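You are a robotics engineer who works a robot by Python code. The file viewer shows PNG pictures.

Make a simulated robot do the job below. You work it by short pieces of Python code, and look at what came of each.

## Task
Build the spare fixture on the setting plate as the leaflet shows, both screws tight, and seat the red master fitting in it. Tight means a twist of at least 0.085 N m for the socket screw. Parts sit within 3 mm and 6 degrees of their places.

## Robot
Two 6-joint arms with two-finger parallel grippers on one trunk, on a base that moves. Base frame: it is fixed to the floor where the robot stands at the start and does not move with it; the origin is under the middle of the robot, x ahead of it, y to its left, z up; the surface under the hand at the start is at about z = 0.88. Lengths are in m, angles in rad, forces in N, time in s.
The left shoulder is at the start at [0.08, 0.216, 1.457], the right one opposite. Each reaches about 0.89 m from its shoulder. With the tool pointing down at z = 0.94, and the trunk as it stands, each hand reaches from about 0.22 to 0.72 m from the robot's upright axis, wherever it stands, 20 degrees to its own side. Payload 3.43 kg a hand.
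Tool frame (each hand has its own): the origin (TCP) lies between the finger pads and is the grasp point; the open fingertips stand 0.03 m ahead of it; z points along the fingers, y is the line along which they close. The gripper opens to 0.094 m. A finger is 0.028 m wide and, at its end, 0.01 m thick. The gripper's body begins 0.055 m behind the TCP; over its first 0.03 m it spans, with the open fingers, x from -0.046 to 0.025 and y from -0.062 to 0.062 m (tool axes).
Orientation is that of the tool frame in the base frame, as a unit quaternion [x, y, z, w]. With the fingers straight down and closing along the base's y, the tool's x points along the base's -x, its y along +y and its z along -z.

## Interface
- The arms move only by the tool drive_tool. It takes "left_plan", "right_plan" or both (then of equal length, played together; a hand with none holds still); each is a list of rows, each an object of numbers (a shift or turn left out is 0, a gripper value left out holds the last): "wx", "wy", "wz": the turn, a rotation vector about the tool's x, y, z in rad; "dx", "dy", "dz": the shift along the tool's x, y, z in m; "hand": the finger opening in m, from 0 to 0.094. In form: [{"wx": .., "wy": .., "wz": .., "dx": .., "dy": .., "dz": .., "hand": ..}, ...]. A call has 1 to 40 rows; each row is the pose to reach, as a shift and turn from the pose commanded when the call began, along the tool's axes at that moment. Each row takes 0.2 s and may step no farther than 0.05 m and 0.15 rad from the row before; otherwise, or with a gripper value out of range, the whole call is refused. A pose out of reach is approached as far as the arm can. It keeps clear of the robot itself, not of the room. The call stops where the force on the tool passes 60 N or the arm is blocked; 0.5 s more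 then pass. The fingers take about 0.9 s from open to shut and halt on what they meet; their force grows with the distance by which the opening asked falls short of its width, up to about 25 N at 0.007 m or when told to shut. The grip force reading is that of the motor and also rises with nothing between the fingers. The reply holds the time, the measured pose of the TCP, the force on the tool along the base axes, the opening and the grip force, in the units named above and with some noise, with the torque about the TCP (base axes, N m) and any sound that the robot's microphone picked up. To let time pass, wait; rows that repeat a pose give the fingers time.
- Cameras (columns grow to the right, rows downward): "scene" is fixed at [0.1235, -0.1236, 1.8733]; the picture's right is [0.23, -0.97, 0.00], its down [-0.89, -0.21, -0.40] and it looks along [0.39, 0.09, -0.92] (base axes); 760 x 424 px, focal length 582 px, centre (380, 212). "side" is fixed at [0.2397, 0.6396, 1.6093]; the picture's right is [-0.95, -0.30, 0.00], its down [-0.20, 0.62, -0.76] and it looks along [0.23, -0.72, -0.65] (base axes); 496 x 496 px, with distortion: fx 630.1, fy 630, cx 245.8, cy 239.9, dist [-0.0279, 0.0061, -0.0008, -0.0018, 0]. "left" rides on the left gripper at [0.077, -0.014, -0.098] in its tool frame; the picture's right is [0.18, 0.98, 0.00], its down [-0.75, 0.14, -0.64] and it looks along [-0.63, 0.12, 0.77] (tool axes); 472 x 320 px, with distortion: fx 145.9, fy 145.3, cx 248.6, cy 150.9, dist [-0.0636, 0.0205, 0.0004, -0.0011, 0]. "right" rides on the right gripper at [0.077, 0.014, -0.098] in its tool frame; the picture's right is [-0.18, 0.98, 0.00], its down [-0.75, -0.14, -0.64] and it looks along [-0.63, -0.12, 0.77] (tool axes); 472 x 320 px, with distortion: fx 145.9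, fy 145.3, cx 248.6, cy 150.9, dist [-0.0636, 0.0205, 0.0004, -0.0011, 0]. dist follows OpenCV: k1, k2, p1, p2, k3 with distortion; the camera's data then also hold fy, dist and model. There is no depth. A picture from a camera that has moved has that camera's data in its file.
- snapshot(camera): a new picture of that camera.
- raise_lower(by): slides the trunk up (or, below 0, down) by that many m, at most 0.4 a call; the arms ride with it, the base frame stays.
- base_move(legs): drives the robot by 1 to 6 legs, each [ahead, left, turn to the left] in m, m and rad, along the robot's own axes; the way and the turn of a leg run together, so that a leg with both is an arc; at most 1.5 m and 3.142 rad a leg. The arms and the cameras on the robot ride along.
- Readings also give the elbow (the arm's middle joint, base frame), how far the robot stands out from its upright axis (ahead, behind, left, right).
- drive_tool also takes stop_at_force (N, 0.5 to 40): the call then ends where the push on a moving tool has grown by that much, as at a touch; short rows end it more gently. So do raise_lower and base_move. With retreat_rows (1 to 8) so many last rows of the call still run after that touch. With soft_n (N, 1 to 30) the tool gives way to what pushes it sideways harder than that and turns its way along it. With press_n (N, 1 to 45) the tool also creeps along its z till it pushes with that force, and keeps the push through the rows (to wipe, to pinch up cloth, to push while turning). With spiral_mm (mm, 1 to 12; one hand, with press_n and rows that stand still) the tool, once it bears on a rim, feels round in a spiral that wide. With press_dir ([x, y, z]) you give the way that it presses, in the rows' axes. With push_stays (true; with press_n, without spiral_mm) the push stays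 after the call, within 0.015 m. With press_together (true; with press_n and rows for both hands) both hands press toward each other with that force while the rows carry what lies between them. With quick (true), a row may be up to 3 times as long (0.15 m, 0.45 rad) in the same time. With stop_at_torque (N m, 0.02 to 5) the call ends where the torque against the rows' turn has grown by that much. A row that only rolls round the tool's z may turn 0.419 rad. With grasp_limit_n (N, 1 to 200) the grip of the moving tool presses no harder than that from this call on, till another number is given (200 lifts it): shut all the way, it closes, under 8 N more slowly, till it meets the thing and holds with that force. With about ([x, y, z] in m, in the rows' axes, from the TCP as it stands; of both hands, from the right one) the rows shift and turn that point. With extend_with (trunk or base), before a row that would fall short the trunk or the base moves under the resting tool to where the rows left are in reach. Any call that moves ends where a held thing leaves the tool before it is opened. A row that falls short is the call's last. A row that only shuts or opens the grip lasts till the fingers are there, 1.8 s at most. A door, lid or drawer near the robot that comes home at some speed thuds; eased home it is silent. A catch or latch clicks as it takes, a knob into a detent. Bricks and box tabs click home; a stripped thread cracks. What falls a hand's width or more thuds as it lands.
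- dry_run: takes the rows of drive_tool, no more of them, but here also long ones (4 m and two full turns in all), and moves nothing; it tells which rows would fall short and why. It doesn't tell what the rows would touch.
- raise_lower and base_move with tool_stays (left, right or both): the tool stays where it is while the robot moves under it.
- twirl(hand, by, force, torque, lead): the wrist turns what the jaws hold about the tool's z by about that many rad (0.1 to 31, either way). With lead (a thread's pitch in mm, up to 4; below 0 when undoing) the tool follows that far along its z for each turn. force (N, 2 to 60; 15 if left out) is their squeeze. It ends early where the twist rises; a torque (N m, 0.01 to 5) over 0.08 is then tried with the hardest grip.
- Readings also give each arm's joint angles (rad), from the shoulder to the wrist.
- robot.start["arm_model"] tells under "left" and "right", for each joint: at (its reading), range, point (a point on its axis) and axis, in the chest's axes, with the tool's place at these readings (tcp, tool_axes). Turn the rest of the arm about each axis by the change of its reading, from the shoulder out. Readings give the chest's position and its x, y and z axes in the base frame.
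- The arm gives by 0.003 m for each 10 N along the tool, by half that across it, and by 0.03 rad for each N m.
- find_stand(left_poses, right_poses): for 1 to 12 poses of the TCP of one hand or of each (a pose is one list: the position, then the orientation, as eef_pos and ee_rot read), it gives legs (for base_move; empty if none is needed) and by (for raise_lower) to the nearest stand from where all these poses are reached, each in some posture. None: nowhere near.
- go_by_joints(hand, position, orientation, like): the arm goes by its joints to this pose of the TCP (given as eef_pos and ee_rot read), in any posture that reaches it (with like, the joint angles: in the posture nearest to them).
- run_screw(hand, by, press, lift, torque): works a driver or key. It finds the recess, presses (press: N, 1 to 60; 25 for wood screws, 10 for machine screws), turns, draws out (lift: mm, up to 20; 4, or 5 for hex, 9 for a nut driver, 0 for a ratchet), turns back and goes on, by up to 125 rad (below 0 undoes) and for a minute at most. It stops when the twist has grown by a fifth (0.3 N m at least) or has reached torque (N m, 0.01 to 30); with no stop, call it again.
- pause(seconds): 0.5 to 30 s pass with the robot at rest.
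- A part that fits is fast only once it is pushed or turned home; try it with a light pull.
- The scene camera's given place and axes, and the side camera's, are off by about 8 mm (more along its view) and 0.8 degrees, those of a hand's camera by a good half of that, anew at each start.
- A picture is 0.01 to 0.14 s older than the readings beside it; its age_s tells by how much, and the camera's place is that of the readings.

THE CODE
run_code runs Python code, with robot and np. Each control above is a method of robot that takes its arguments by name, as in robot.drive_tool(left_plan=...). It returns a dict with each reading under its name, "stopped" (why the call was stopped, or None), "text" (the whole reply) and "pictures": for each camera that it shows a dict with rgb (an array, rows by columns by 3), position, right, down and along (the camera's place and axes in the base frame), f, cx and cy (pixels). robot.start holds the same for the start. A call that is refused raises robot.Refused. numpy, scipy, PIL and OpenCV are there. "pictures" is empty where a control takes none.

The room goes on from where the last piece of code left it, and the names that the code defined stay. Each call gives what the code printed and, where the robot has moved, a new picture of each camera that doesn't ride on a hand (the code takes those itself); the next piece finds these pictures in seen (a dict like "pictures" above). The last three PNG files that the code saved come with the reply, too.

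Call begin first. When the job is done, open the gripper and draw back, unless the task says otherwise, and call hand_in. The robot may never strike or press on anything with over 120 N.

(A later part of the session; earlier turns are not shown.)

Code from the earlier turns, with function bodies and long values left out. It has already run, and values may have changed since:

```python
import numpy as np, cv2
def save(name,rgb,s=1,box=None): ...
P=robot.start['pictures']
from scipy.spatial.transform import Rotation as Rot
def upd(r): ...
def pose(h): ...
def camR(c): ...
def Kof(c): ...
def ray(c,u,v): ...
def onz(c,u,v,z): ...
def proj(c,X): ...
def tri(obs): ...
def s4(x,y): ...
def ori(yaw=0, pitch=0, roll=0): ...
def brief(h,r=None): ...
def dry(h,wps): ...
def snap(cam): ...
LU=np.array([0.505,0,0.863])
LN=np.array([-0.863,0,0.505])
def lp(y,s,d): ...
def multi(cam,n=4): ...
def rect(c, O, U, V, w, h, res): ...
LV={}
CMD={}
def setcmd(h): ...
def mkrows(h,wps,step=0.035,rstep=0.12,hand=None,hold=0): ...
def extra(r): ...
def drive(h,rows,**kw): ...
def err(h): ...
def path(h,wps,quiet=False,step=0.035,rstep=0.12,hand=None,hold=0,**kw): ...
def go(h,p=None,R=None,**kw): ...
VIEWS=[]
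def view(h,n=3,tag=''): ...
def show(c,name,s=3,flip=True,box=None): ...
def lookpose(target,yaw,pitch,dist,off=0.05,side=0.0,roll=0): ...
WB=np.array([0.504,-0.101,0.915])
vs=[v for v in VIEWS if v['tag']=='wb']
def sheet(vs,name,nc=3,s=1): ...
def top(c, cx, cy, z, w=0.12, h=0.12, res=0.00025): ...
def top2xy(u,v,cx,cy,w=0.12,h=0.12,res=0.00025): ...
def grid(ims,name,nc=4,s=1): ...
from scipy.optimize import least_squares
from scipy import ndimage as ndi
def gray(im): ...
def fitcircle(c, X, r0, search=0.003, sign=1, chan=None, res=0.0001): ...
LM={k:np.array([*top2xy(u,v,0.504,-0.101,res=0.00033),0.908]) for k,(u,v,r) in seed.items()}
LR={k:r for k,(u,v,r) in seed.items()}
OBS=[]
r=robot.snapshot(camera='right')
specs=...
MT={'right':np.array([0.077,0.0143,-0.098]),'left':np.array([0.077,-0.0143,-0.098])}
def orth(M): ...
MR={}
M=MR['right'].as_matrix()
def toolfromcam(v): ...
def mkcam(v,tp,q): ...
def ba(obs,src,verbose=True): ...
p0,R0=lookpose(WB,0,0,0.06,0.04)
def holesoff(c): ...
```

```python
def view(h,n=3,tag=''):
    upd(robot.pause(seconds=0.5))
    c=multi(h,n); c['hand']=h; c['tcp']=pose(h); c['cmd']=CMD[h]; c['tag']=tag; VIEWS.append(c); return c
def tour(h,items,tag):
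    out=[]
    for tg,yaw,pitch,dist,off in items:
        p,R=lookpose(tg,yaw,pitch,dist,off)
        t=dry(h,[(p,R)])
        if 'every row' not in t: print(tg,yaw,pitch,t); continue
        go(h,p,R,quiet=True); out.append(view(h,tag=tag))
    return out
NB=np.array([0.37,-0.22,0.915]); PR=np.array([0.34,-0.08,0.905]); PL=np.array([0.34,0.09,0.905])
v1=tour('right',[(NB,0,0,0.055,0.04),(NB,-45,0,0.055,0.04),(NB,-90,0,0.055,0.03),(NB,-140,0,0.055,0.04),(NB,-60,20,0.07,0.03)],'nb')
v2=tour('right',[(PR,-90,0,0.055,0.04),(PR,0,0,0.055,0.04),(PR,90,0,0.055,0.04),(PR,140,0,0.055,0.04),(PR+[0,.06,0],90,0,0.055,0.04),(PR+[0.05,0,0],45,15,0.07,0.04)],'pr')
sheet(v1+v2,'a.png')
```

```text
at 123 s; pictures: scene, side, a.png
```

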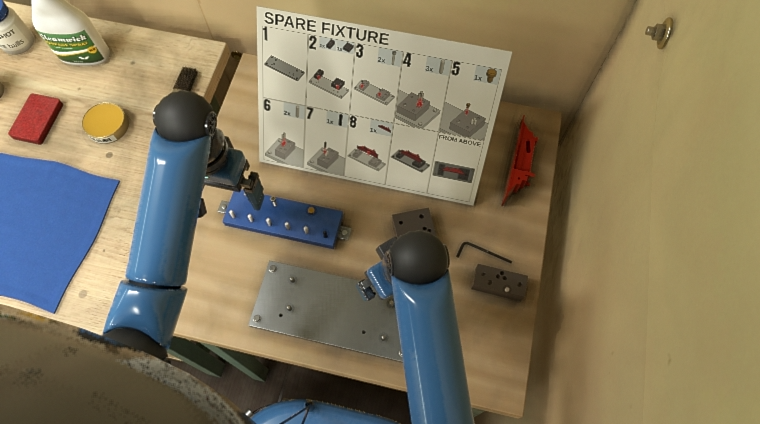

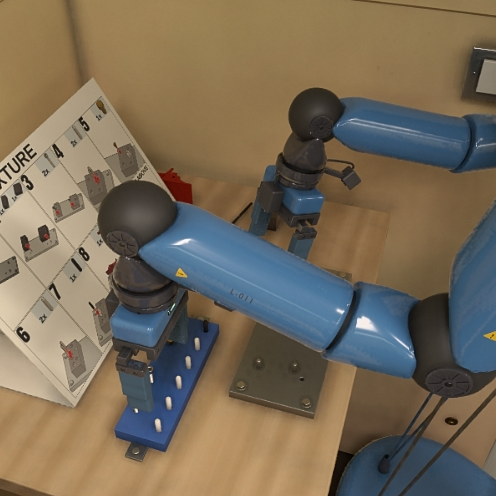

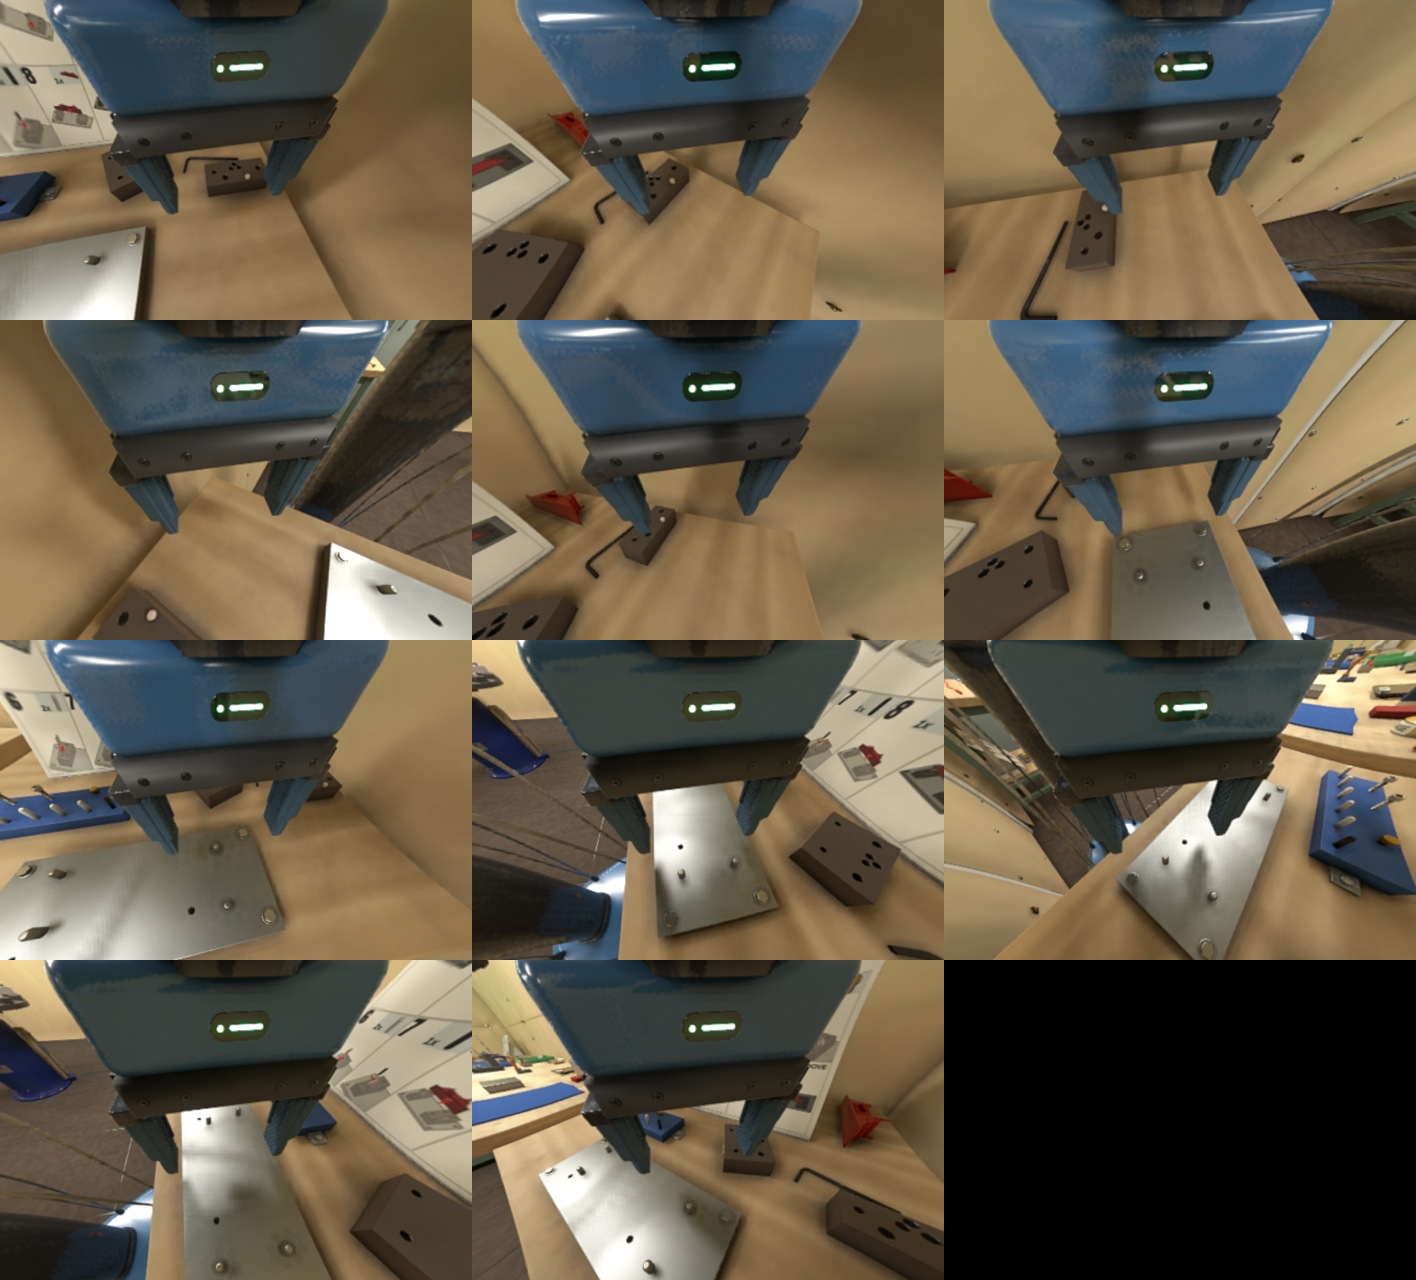

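```python
for v in v1+v2: print(v['tcp'][0],v['cmd'][0])
grid([top(v,0.42,-0.23,0.910,0.2,0.2,res=0.0005) for v in [VIEWS[2]]+v1],'a.png',3)
save('b.png',seen['scene']['rgb'],5,(370,180,560,360))
```

```text
[ 0.4092 -0.2174  0.97  ] [ 0.41 -0.22  0.97]
[ 0.3984 -0.248   0.9706] [ 0.3983 -0.2483  0.97  ]
[ 0.3695 -0.2481  0.9698] [ 0.37 -0.25  0.97]
[ 0.3404 -0.2444  0.9712] [ 0.3394 -0.2457  0.97  ]
[ 0.3716 -0.2213  0.9919] [ 0.3721 -0.2237  0.991 ]
[ 0.3415 -0.1178  0.9612] [ 0.34 -0.12  0.96]
[ 0.3802 -0.0789  0.959 ] [ 0.38 -0.08  0.96]
[ 0.3406 -0.0398  0.9612] [ 0.34 -0.04  0.96]
[ 0.3102 -0.0521  0.9601] [ 0.3094 -0.0543  0.96  ]
[0.341  0.0208 0.9608] [0.34 0.02 0.96]
[ 0.4058 -0.0643  0.9853] [ 0.4045 -0.0655  0.983 ]
at 123 s; pictures: a.png, b.png
```

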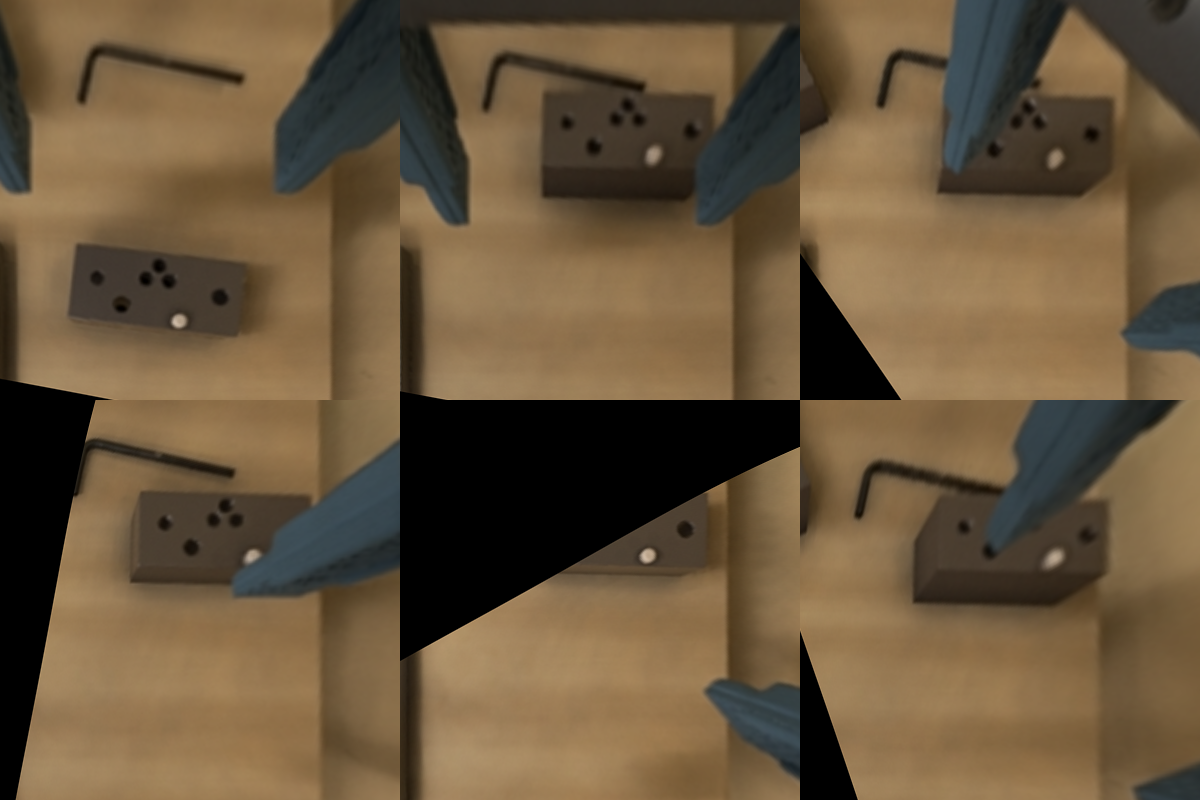

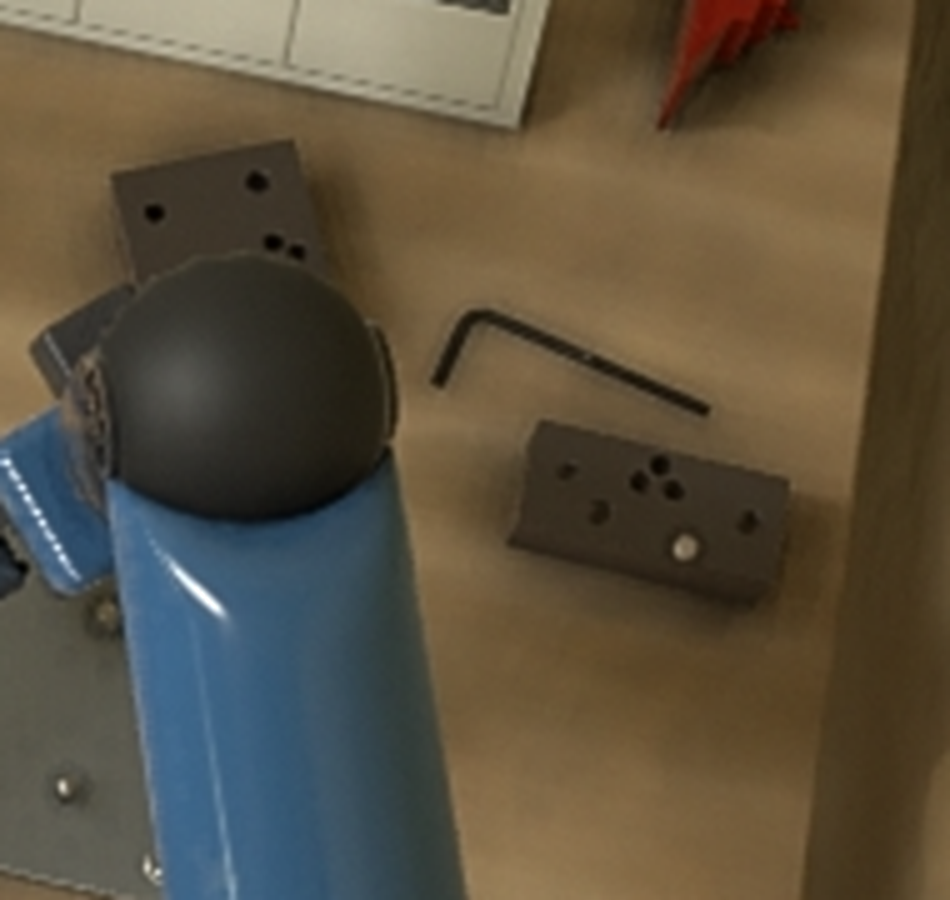

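```python
NB=np.array([0.462,-0.243,0.915])
go('right',[0.43,-0.15,0.99],ori(0,0),quiet=True)
v3=tour('right',[(NB,0,0,0.06,0.045),(NB,45,0,0.06,0.045),(NB,90,0,0.06,0.045),(NB,-45,15,0.07,0.03),(NB,-90,0,0.06,0.02)],'nb2')
go('right',[0.42,-0.24,0.99],ori(-45,0),quiet=True)
go('left',[0.42,0.15,0.99],ori(0,0),quiet=True)
v4=tour('left',[(PL,0,0,0.055,0.04),(PL,60,0,0.055,0.04),(PL,120,0,0.055,0.04),(PL,30,15,0.07,0.03),(PL,-60,0,0.055,0.04),(PL,-120,0,0.055,0.04),(PL+[0,-.08,0],-90,0,0.055,0.04)],'pl')
sheet(v3+v4,'a.png')
```

```text
at 160 s; pictures: scene, side, a.png
```

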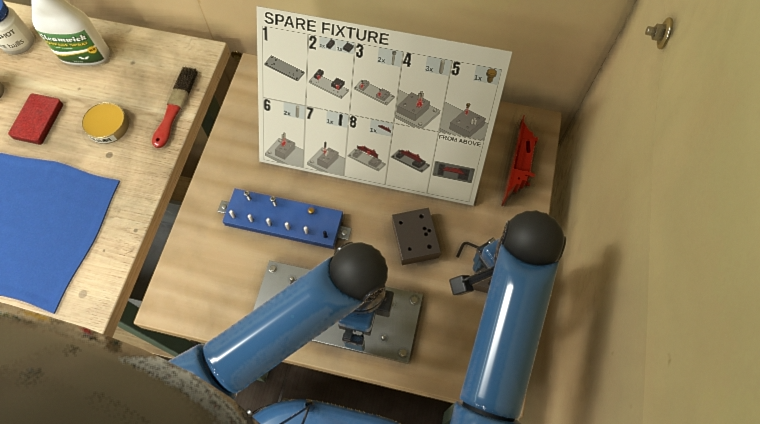

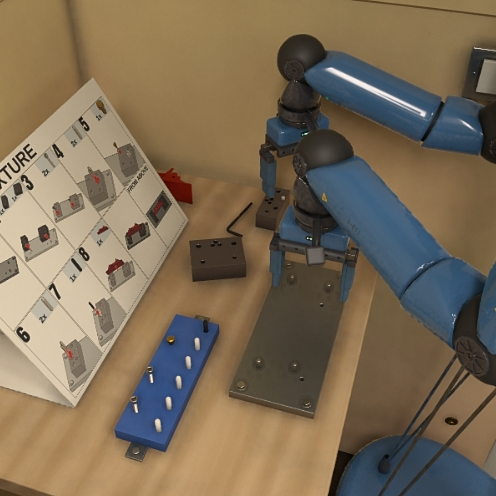

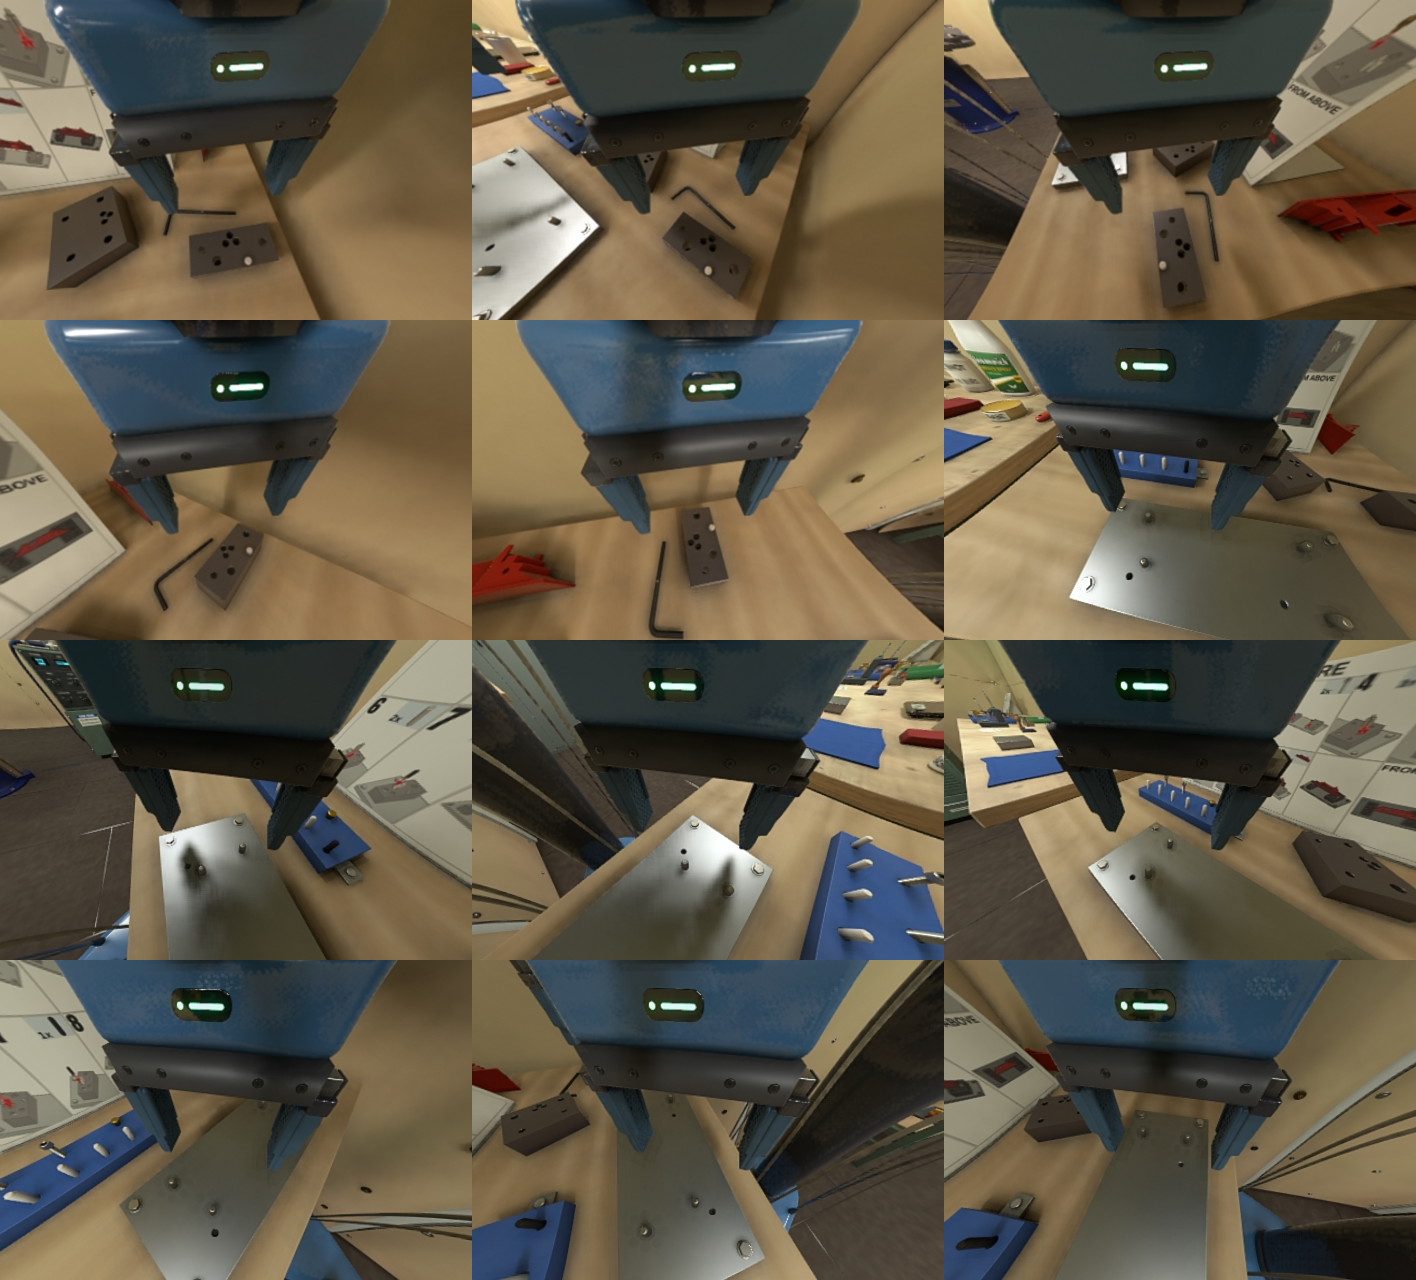

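```python
go('right',[0.33,-0.25,0.97],ori(0,0),quiet=True)
go('left',[0.45,-0.05,0.98],ori(-60,0),quiet=True)
v5=tour('left',[(WB+[0,0.015,0],-110,0,0.06,0.03),(WB,-55,0,0.06,0.03),(WB,0,0,0.06,0.04),(WB+[0,.01,0],55,0,0.06,0.04),(WB+[0,.02,0],110,0,0.06,0.04),(WB+[0,.01,0],-20,20,0.07,0.03)],'wb')
go('left',[0.50,0.05,1.0],ori(0,0),quiet=True)
RK1=np.array([0.49,0.09,0.92]);RK2=np.array([0.49,0.17,0.92])
v6=tour('left',[(RK1,0,0,0.065,0.04),(RK1,-80,0,0.065,0.04),(RK2,-90,0,0.065,0.04),(RK2,0,0,0.065,0.04),(RK2,90,0,0.065,0.04),(RK1,90,0,0.065,0.04)],'rk')
sheet(v5+v6,'a.png')
```

```text
at 198 s; pictures: scene, side, a.png
```

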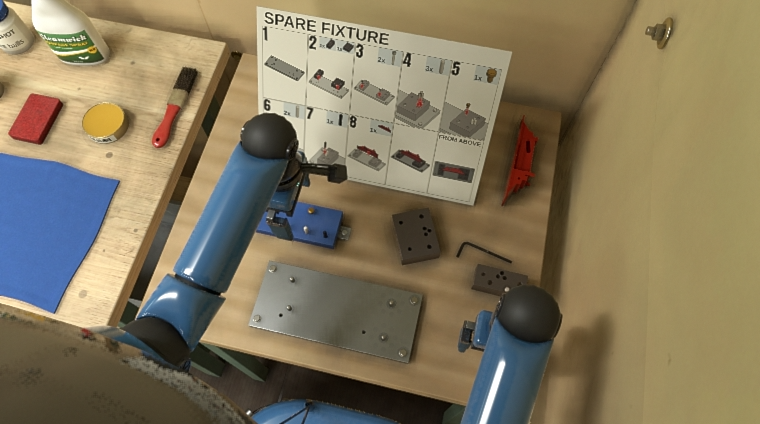

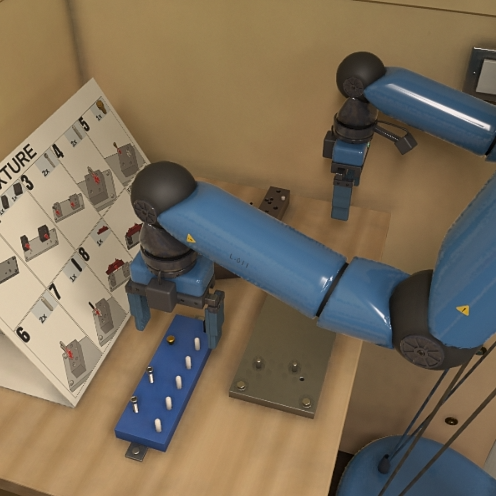

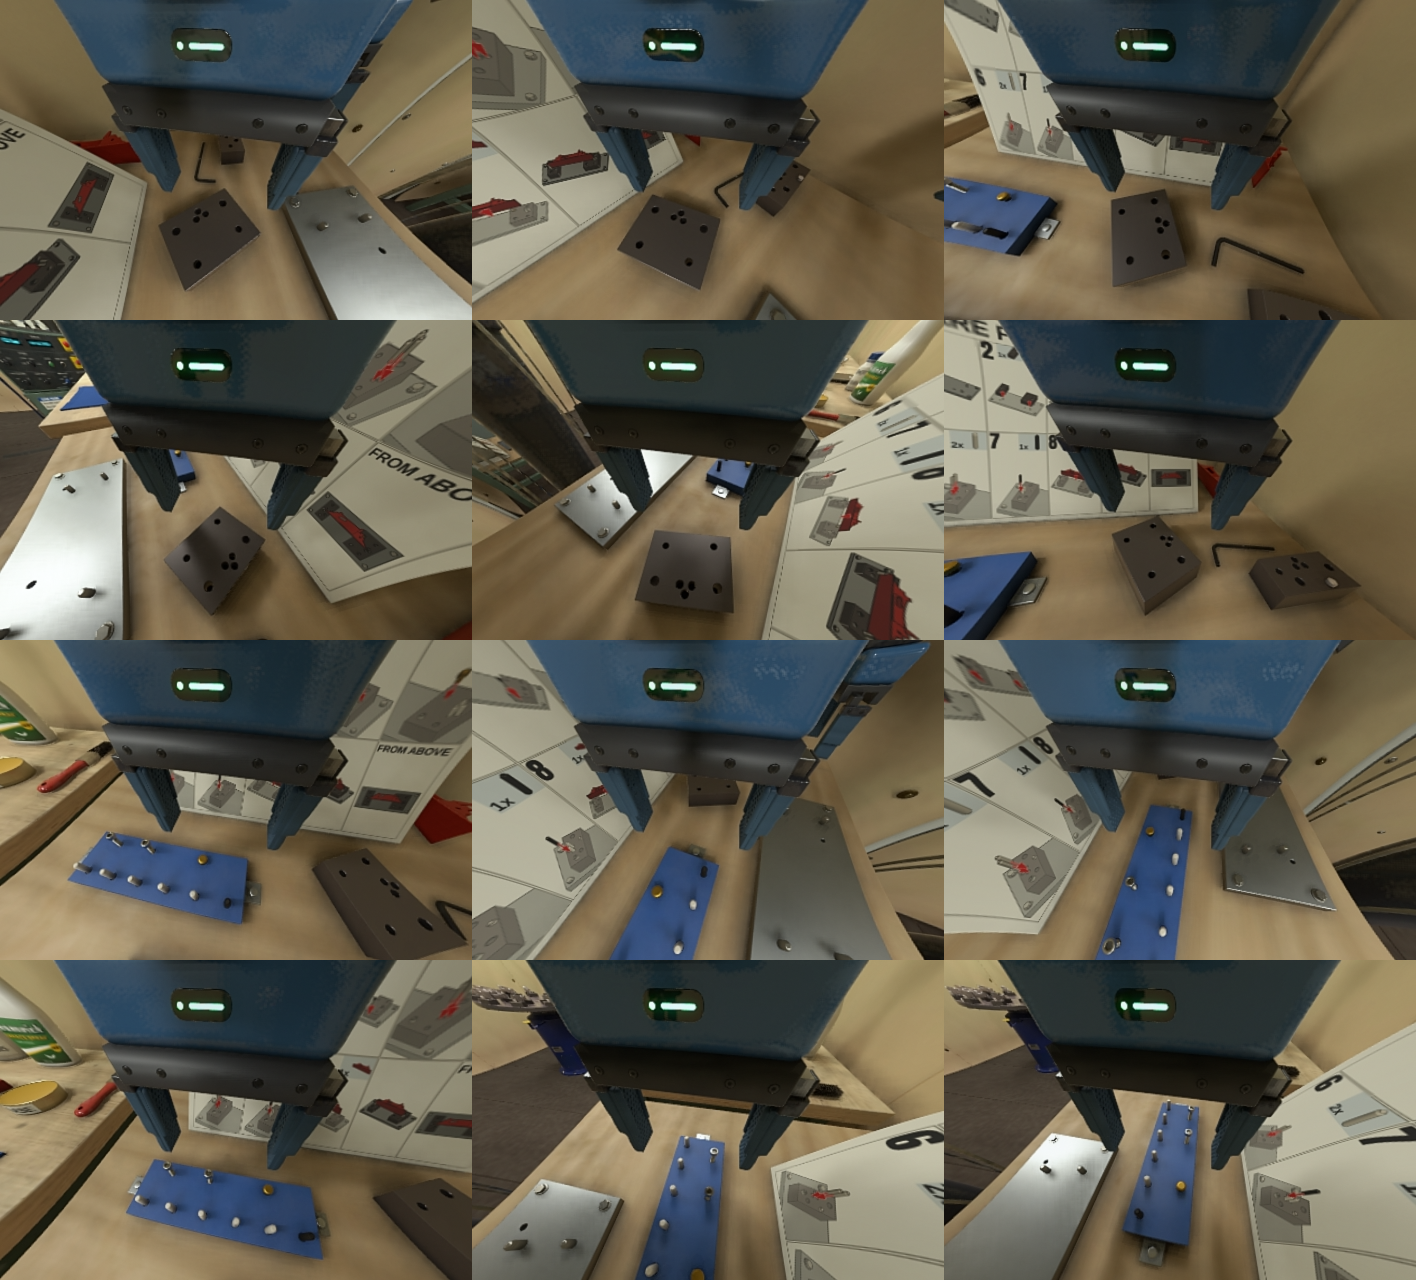

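```python
Q={'left':np.zeros(6),'right':np.zeros(6)}
def toolmeas(v):
    a=toolfromcam(v); b=v['tcp']
    return (a[0]+b[0])/2, Rot.concatenate([a[1],b[1]]).mean()
def cam(v):
    return mkcam(v,v.get('fit') or toolmeas(v),Q[v['hand']])
grid([top(cam(v),0.34,-0.08,0.895,0.14,0.14,res=0.0004) for v in v2]+[top(cam(v),0.34,0.09,0.895,0.14,0.14,res=0.0004) for v in v4[:6]],'a.png',4)
grid([top(cam(v),0.462,-0.243,0.910,0.12,0.12,res=0.0003) for v in v3+v5[-1:]],'b.png',3)
```

```text
at 198 s; pictures: a.png, b.png
```

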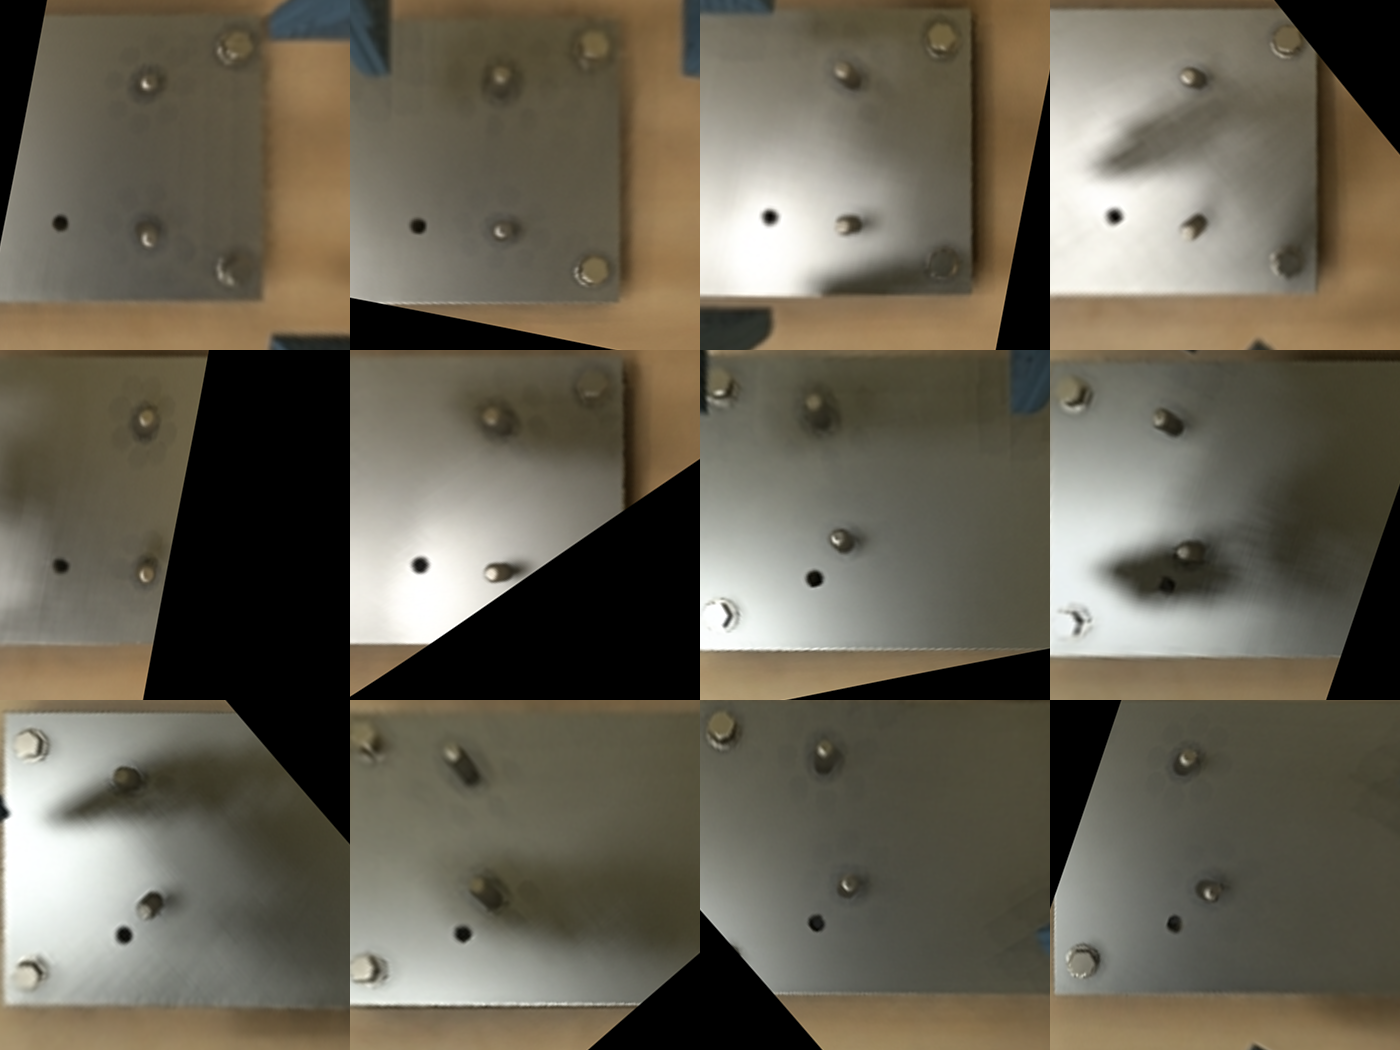

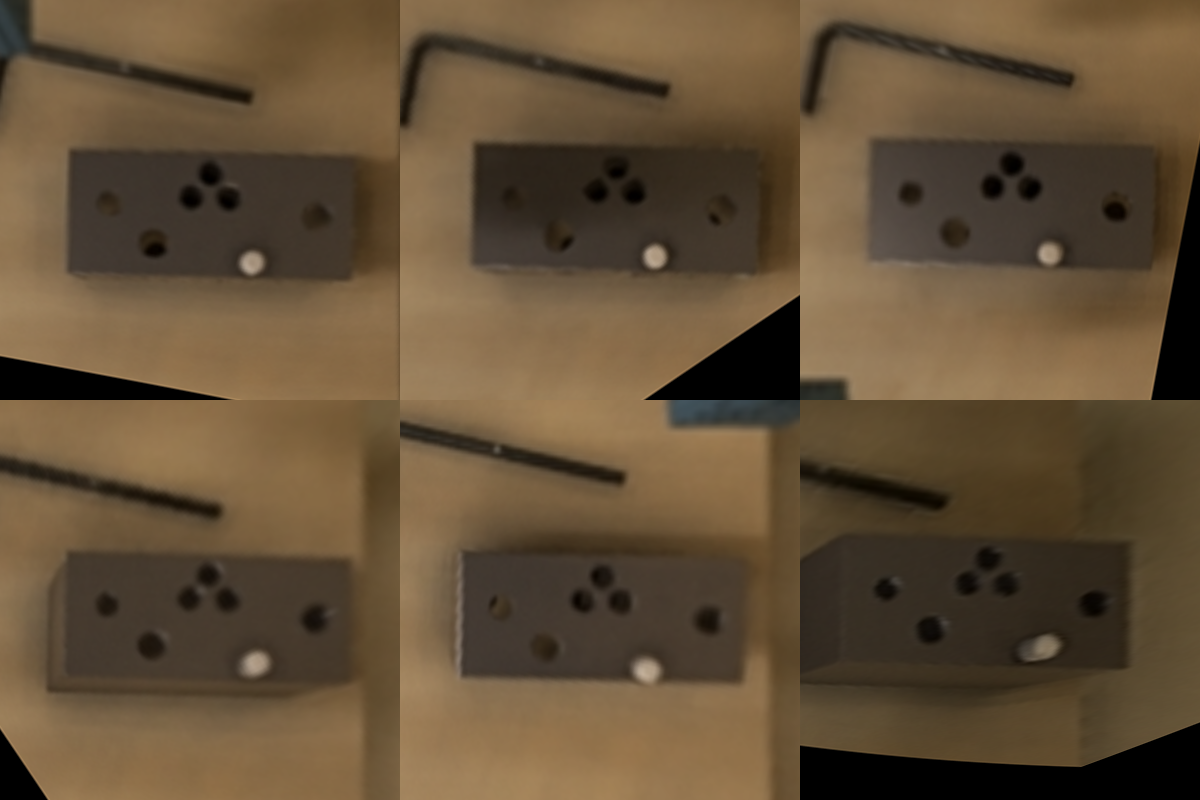

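```python
for k,(u,v,r) in {'nS':(108,203,.0033),'nD1':(153,244,.004),'nP1':(191,197,.0032),'nP3':(210,173,.0032),'nP2':(229,198,.0032),'nD2':(317,216,.004)}.items():
    LM[k]=np.array([*top2xy(u,v,0.462,-0.243,res=0.0003),0.910]);LR[k]=r
LM['hR']=np.array([*top2xy(64,221,0.34,-0.08,.14,.14,0.0004),0.895]);LR['hR']=0.003
LM['hL']=np.array([*top2xy(118,228,0.34,0.09,.14,.14,0.0004),0.895]);LR['hL']=0.003
for k in LM:
    if k[0]=='w': LM[k][2]=0.910
# mask of the gripper in each camera (open hand)
def gmask(h):
    m=np.zeros((320,472),np.uint8)
    if h=='right': poly=[(40,0),(395,0),(392,20),(345,95),(338,135),(283,198),(268,200),(258,170),(266,142),(176,158),(184,216),(165,218),(105,160),(106,112),(44,20)]
    else: poly=[(50,0),(400,0),(342,95),(354,120),(340,160),(282,214),(262,212),(264,170),(270,148),(176,136),(186,180),(172,197),(158,194),(106,120),(98,84)]
    cv2.fillPoly(m,[np.array([(471-x,319-y) for x,y in poly])],1); return cv2.dilate(m,np.ones((7,7),np.uint8))
GM={h:gmask(h) for h in('left','right')}
def visible(c,X,m=8):
    Y=(np.array(X)-c['position'])@camR(c)
    if Y[2]<0.03 or abs(Y[0]/Y[2])>1.9 or abs(Y[1]/Y[2])>1.3: return False
    u,v=proj(c,X)[0]
    return m<u<472-m and m<v<320-m and not GM[c['hand']][int(v),int(u)]
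def holeobs(views,first):
    out=[]
    for v in views:
        c=cam(v)
        for grp,anchor in (('w','wA'),('n','nP3'),('hR','hR'),('hL','hL')):
            if grp=='n' and not any(v is q for q in VIEWS[NBI:]): continue
            ks=[k for k in LM if k.startswith(grp)]
            ks=[k for k in ks if visible(c,LM[k]) and np.linalg.norm(LM[k]-c['position'])<0.26]
            if not ks: continue
            off=np.zeros(3)
            if first:
                # coarse offset by summed response
                best=None
                cen=np.mean([LM[k] for k in ks],0); im=np.log(gray(top(c,cen[0],cen[1],cen[2],0.14,0.14,0.0004))+12)
                dog=ndi.gaussian_filter(im,10)-ndi.gaussian_filter(im,4); acc=0
                for k in ks:
                    d=LM[k]-cen; v0=int(175-d[0]/0.0004);u0=int(175-d[1]/0.0004); acc=acc+dog[v0-18:v0+19,u0-18:u0+19]
                i,j=np.unravel_index(acc.argmax(),acc.shape); off=np.array([-(i-18),-(j-18),0])*0.0004
            for k in ks:
                f=fitcircle(c,LM[k]+off,LR[k],0.002)
                if f and f['rms']<0.00042 and abs(f['r']-LR[k])<0.0006 and f['score']>0.15: out.append((v,k,f['uv']))
    return out
NBI=[i for i,v in enumerate(VIEWS) if v is v1[0]][0]
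CV=[v for v in VIEWS if v['tag']!='t']
HO=holeobs(CV,True); print(len(HO),len(CV))
# leaflet patches
RES=0.0005
def lrect(c): return rect(c,lp(0.24,0.32,0),[0,-1,0],-LU,0.45,0.33,RES)
def l2X(u,v): return lp(0.24-(u+.5)*RES,0.32-(v+.5)*RES,0)
def lvalid(c):
    m=dict(c); m['rgb']=np.repeat(((1-GM[c['hand']])*255)[...,None],3,2).astype(np.uint8); return lrect(m)[...,0]>250
for k,v in LV.items(): v['hand']='right' if k==(1,4) else 'left'; v['tcp']=toolfromcam(v); v['tag']='lv'
ref=lrect(seen['scene']); save('a.png',ref)
```

```text
202 49
at 198 s; pictures: a.png
```

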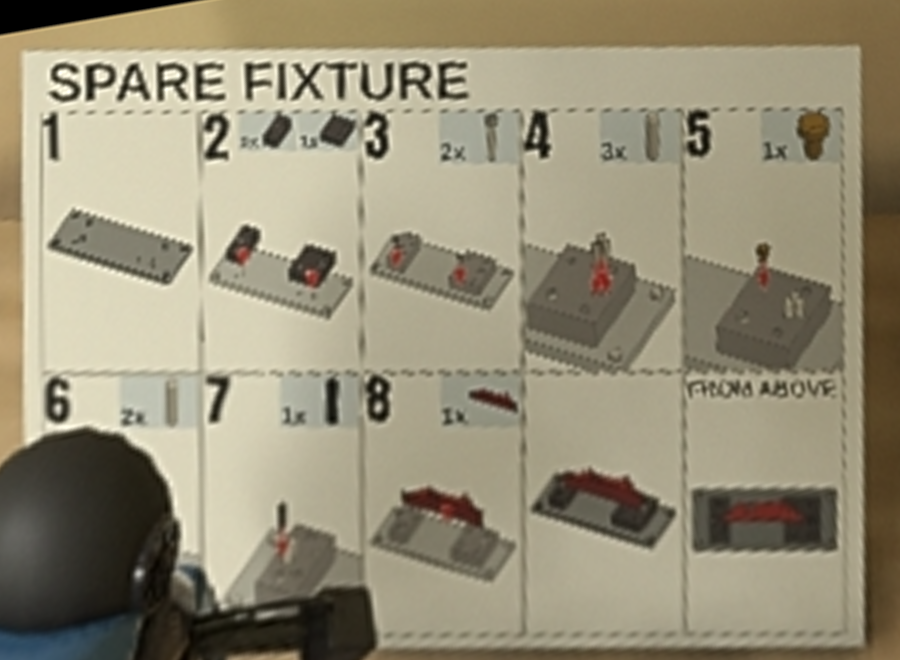

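```python
from scipy.sparse import lil_matrix
pts=[(218,137),(378,135),(537,137),(698,137),(815,137),(240,250),(312,268),(400,252),(465,272),(600,275),(763,268),(218,402),(378,402),(333,402),(492,402),(283,535),(430,503),(470,520),(560,490),(635,510),(715,505),(815,530),(765,515),(715,392),(810,392),(430,82),(280,82)]
gref=gray(ref).astype(np.float32); HW=26
def leafobs(views):
    out=[]
    for v in views:
        c=cam(v); g=ndi.gaussian_filter(gray(lrect(c)),1.2).astype(np.float32); ok=lvalid(c)
        for i,(u,w) in enumerate(pts):
            X=l2X(u,w); d=c['position']-X
            if np.linalg.norm(d)>0.36 or d@LN/np.linalg.norm(d)<0.45: continue
            SR=30
            if w-HW-SR<0 or u+HW+SR>=g.shape[1]: continue
            m=cv2.matchTemplate(g[w-HW-SR:w+HW+SR+1,u-HW-SR:u+HW+SR+1],gref[w-HW:w+HW+1,u-HW:u+HW+1],cv2.TM_CCOEFF_NORMED)
            a,b=np.unravel_index(m.argmax(),m.shape)
            if m.max()<0.85 or not(0<a<2*SR and 0<b<2*SR): continue
            if not ok[w+a-SR-HW:w+a-SR+HW,u+b-SR-HW:u+b-SR+HW].all(): continue
            da=.5*(m[a-1,b]-m[a+1,b])/(m[a-1,b]-2*m[a,b]+m[a+1,b]); db=.5*(m[a,b-1]-m[a,b+1])/(m[a,b-1]-2*m[a,b]+m[a,b+1])
            out.append((v,f'L{i}',proj(c,l2X(u+b+db-SR,w+a+da-SR))[0]))
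    return out
LO=leafobs(CV+list(LV.values())); print(len(LO))
LL={f'L{i}':l2X(*p) for i,p in enumerate(pts)}
K0=P['left']
def pj(Y):
    x=Y[:,0]/Y[:,2];y=Y[:,1]/Y[:,2];d=K0['dist'];r2=x*x+y*y;k=1+d[0]*r2+d[1]*r2**2
    return np.c_[K0['f']*(x*k+2*d[2]*x*y+d[3]*(r2+2*x*x))+K0['cx'],K0['fy']*(y*k+d[2]*(r2+2*y*y)+2*d[3]*x*y)+K0['cy']]
def bigba(obs,sp=0.0005,sr=0.0015,spx=0.35):
    from collections import Counter
    cnt=Counter(k for _,k,_ in obs); obs=[o for o in obs if cnt[o[1]]>=3]
    names=sorted({k for _,k,_ in obs}); ALL={**LM,**LL}
    vl=list({id(v):v for v,_,_ in obs}.values()); vi={id(v):i for i,v in enumerate(vl)}
    tm=[toolmeas(v) for v in vl]; p0=np.array([t[0] for t in tm]); R0=Rot.concatenate([t[1] for t in tm])
    hi=np.array([v['hand']=='right' for v in vl]).astype(int); ov=np.array([vi[id(v)] for v,_,_ in obs]); ok=np.array([names.index(k) for _,k,_ in obs]); uv=np.array([o[2] for o in obs])
    nv,nl=len(vl),len(names); mt=np.array([MT['left'],MT['right']]); mr=Rot.concatenate([MR['left'],MR['right']])
    def f(x):
        q=x[:12].reshape(2,6); pp=x[12:14]; dv=x[14:14+6*nv].reshape(nv,6); L=x[14+6*nv:].reshape(nl,3)
        R=Rot.from_rotvec(dv[:,3:])*R0; pc=p0+dv[:,:3]+R.apply((mt+q[:,:3])[hi]); Rc=R*(Rot.from_rotvec(q[:,3:])*mr)[hi]
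        e=(pj(Rc[ov].inv().apply(L[ok]-pc[ov]))+pp-uv)/spx
        return np.r_[e.ravel(),(dv/np.array([sp]*3+[sr]*3)).ravel(),(q/np.array([.004]*3+[.012]*3)).ravel(),pp/0.5]
    x0=np.r_[Q['left'],Q['right'],0,0,np.zeros(6*nv),np.concatenate([ALL[k] for k in names])]
    s=least_squares(f,x0,loss='soft_l1',x_scale='jac')
    e=s.fun[:2*len(obs)]*spx; cov=np.linalg.inv(s.jac.T@s.jac); sg=np.sqrt(np.diag(cov))
    dv=s.x[14:14+6*nv].reshape(nv,6)
    print('px rms',np.sqrt(np.mean(e**2)),'median',np.median(abs(e)),'pose rms',dv.std(0)*1000,'pp',s.x[12:14])
    for j,h in enumerate(('left','right')):
        Q[h]=s.x[6*j:6*j+6].copy(); print(h,Q[h][:3]*1000,np.degrees(Q[h][3:]),'+-',sg[6*j:6*j+3]*1000,np.degrees(sg[6*j+3:6*j+6]))
    for i,v in enumerate(vl): v['fit']=(p0[i]+dv[i,:3],Rot.from_rotvec(dv[i,3:])*R0[i])
    L=s.x[14+6*nv:].reshape(nl,3)
    for k,X in zip(names,L):
        (LM if k in LM else LL)[k]=X.copy()
        if k in LM: print(k,X,cnt[k])
    return s
import time;t0=time.time(); s=bigba(HO+LO); print(time.time()-t0)
```

```text
55
px rms 1.7247302315984114 median 0.08129406513312887 pose rms [0.3923 0.4109 0.2069 0.2939 0.1974 0.3918] pp [-0.3697 -0.4745]
left [ 1.9525 -2.4464 -0.7382] [ 0.448  -0.2492  0.0628] +- [0.7453 0.544  0.6986] [0.1242 0.2744 0.0895]
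right [-0.4176  0.9508 -5.7237] [-0.283   0.219   0.2679] +- [0.3982 0.4016 0.6268] [0.0645 0.1396 0.0623]
hL [0.3176 0.1121 0.8929] 6
hR [ 0.3213 -0.034   0.8939] 11
nD1 [ 0.4501 -0.2274  0.9106] 8
nD2 [ 0.4582 -0.2776  0.9107] 3
nP1 [ 0.4644 -0.2393  0.9104] 9
nP2 [ 0.464  -0.2507  0.9109] 7
nP3 [ 0.4717 -0.2452  0.9106] 9
nS [ 0.4625 -0.2139  0.9106] 6
wA [ 0.5253 -0.0536  0.9106] 22
wD1 [ 0.5459 -0.0874  0.9104] 15
wD2 [ 0.4914 -0.1126  0.9107] 22
wP1 [ 0.5239 -0.0975  0.9107] 21
wP2 [ 0.5134 -0.1025  0.9107] 22
wP3 [ 0.5218 -0.1067  0.9106] 20
wS [ 0.4795 -0.0798  0.9107] 21
6.428253412246704
at 198 s; pictures: none, as the robot has not moved
```

```python
_mk=mkcam
def mkcam(v,tp,q):
    c=_mk(v,tp,q); c['cx']=K0['cx']-0.45; c['cy']=K0['cy']-0.45; return c
HO=holeobs(CV,False); LO=leafobs(CV+list(LV.values()))
ALL={**LM,**LL}
ob=[o for o in HO+LO if o[1] in ALL and np.linalg.norm(proj(cam(o[0]),ALL[o[1]])[0]-o[2])<2.0]
print(len(HO),len(LO),len(ob))
s=bigba(ob)
def med(views,cx,cy,z,w,h,res):
    ims=[];
    for v in views:
        c=cam(v); im=top(c,cx,cy,z,w,h,res).astype(float); m=dict(c); m['rgb']=np.repeat(((1-GM[c['hand']])*255)[...,None],3,2).astype(np.uint8)
        im[top(m,cx,cy,z,w,h,res)[...,0]<250]=np.nan; ims.append(im)
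    import warnings
    with warnings.catch_warnings():
        warnings.simplefilter('ignore'); return np.nan_to_num(np.nanmean(ims,0)).astype(np.uint8)
grid([med(v2[:5],0.34,-0.08,z,0.14,0.14,0.0003) for z in (0.893,0.899,0.905)]+[med(v4[:6],0.34,0.09,z,0.14,0.14,0.0003) for z in (0.893,0.899,0.905)],'a.png',3)
grid([med(v6,0.495,0.135,z,0.24,0.09,0.00035) for z in (0.895,0.90,0.905,0.91,0.915,0.92,0.925,0.93)],'b.png',2)
```

```text
201 54 229
px rms 0.12804229142082754 median 0.07964447534635966 pose rms [0.358  0.4191 0.2246 0.2684 0.17   0.234 ] pp [-0.3622 -0.4654]
left [ 1.976  -2.5689 -1.1579] [ 0.4039 -0.2598  0.0454] +- [0.4805 0.4743 0.6124] [0.1015 0.167  0.0753]
right [-0.5243  1.0855 -6.0178] [-0.2479  0.2414  0.2961] +- [0.4754 0.4626 0.5746] [0.089  0.1885 0.0663]
hL [0.3176 0.112  0.8937] 7
hR [ 0.3213 -0.034   0.8943] 10
nD1 [ 0.4501 -0.2275  0.9111] 8
nD2 [ 0.4581 -0.278   0.9107] 4
nP1 [ 0.4644 -0.2392  0.911 ] 8
nP2 [ 0.4639 -0.2507  0.9113] 8
nP3 [ 0.4716 -0.2452  0.9111] 9
nS [ 0.4625 -0.214   0.9111] 6
wA [ 0.5253 -0.0536  0.911 ] 20
wD1 [ 0.5459 -0.0873  0.9109] 12
wD2 [ 0.4914 -0.1126  0.9111] 24
wP1 [ 0.5239 -0.0976  0.911 ] 21
wP2 [ 0.5134 -0.1026  0.911 ] 21
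wP3 [ 0.5218 -0.1068  0.9108] 21
wS [ 0.4795 -0.0798  0.911 ] 22
at 198 s; pictures: a.png, b.png
```

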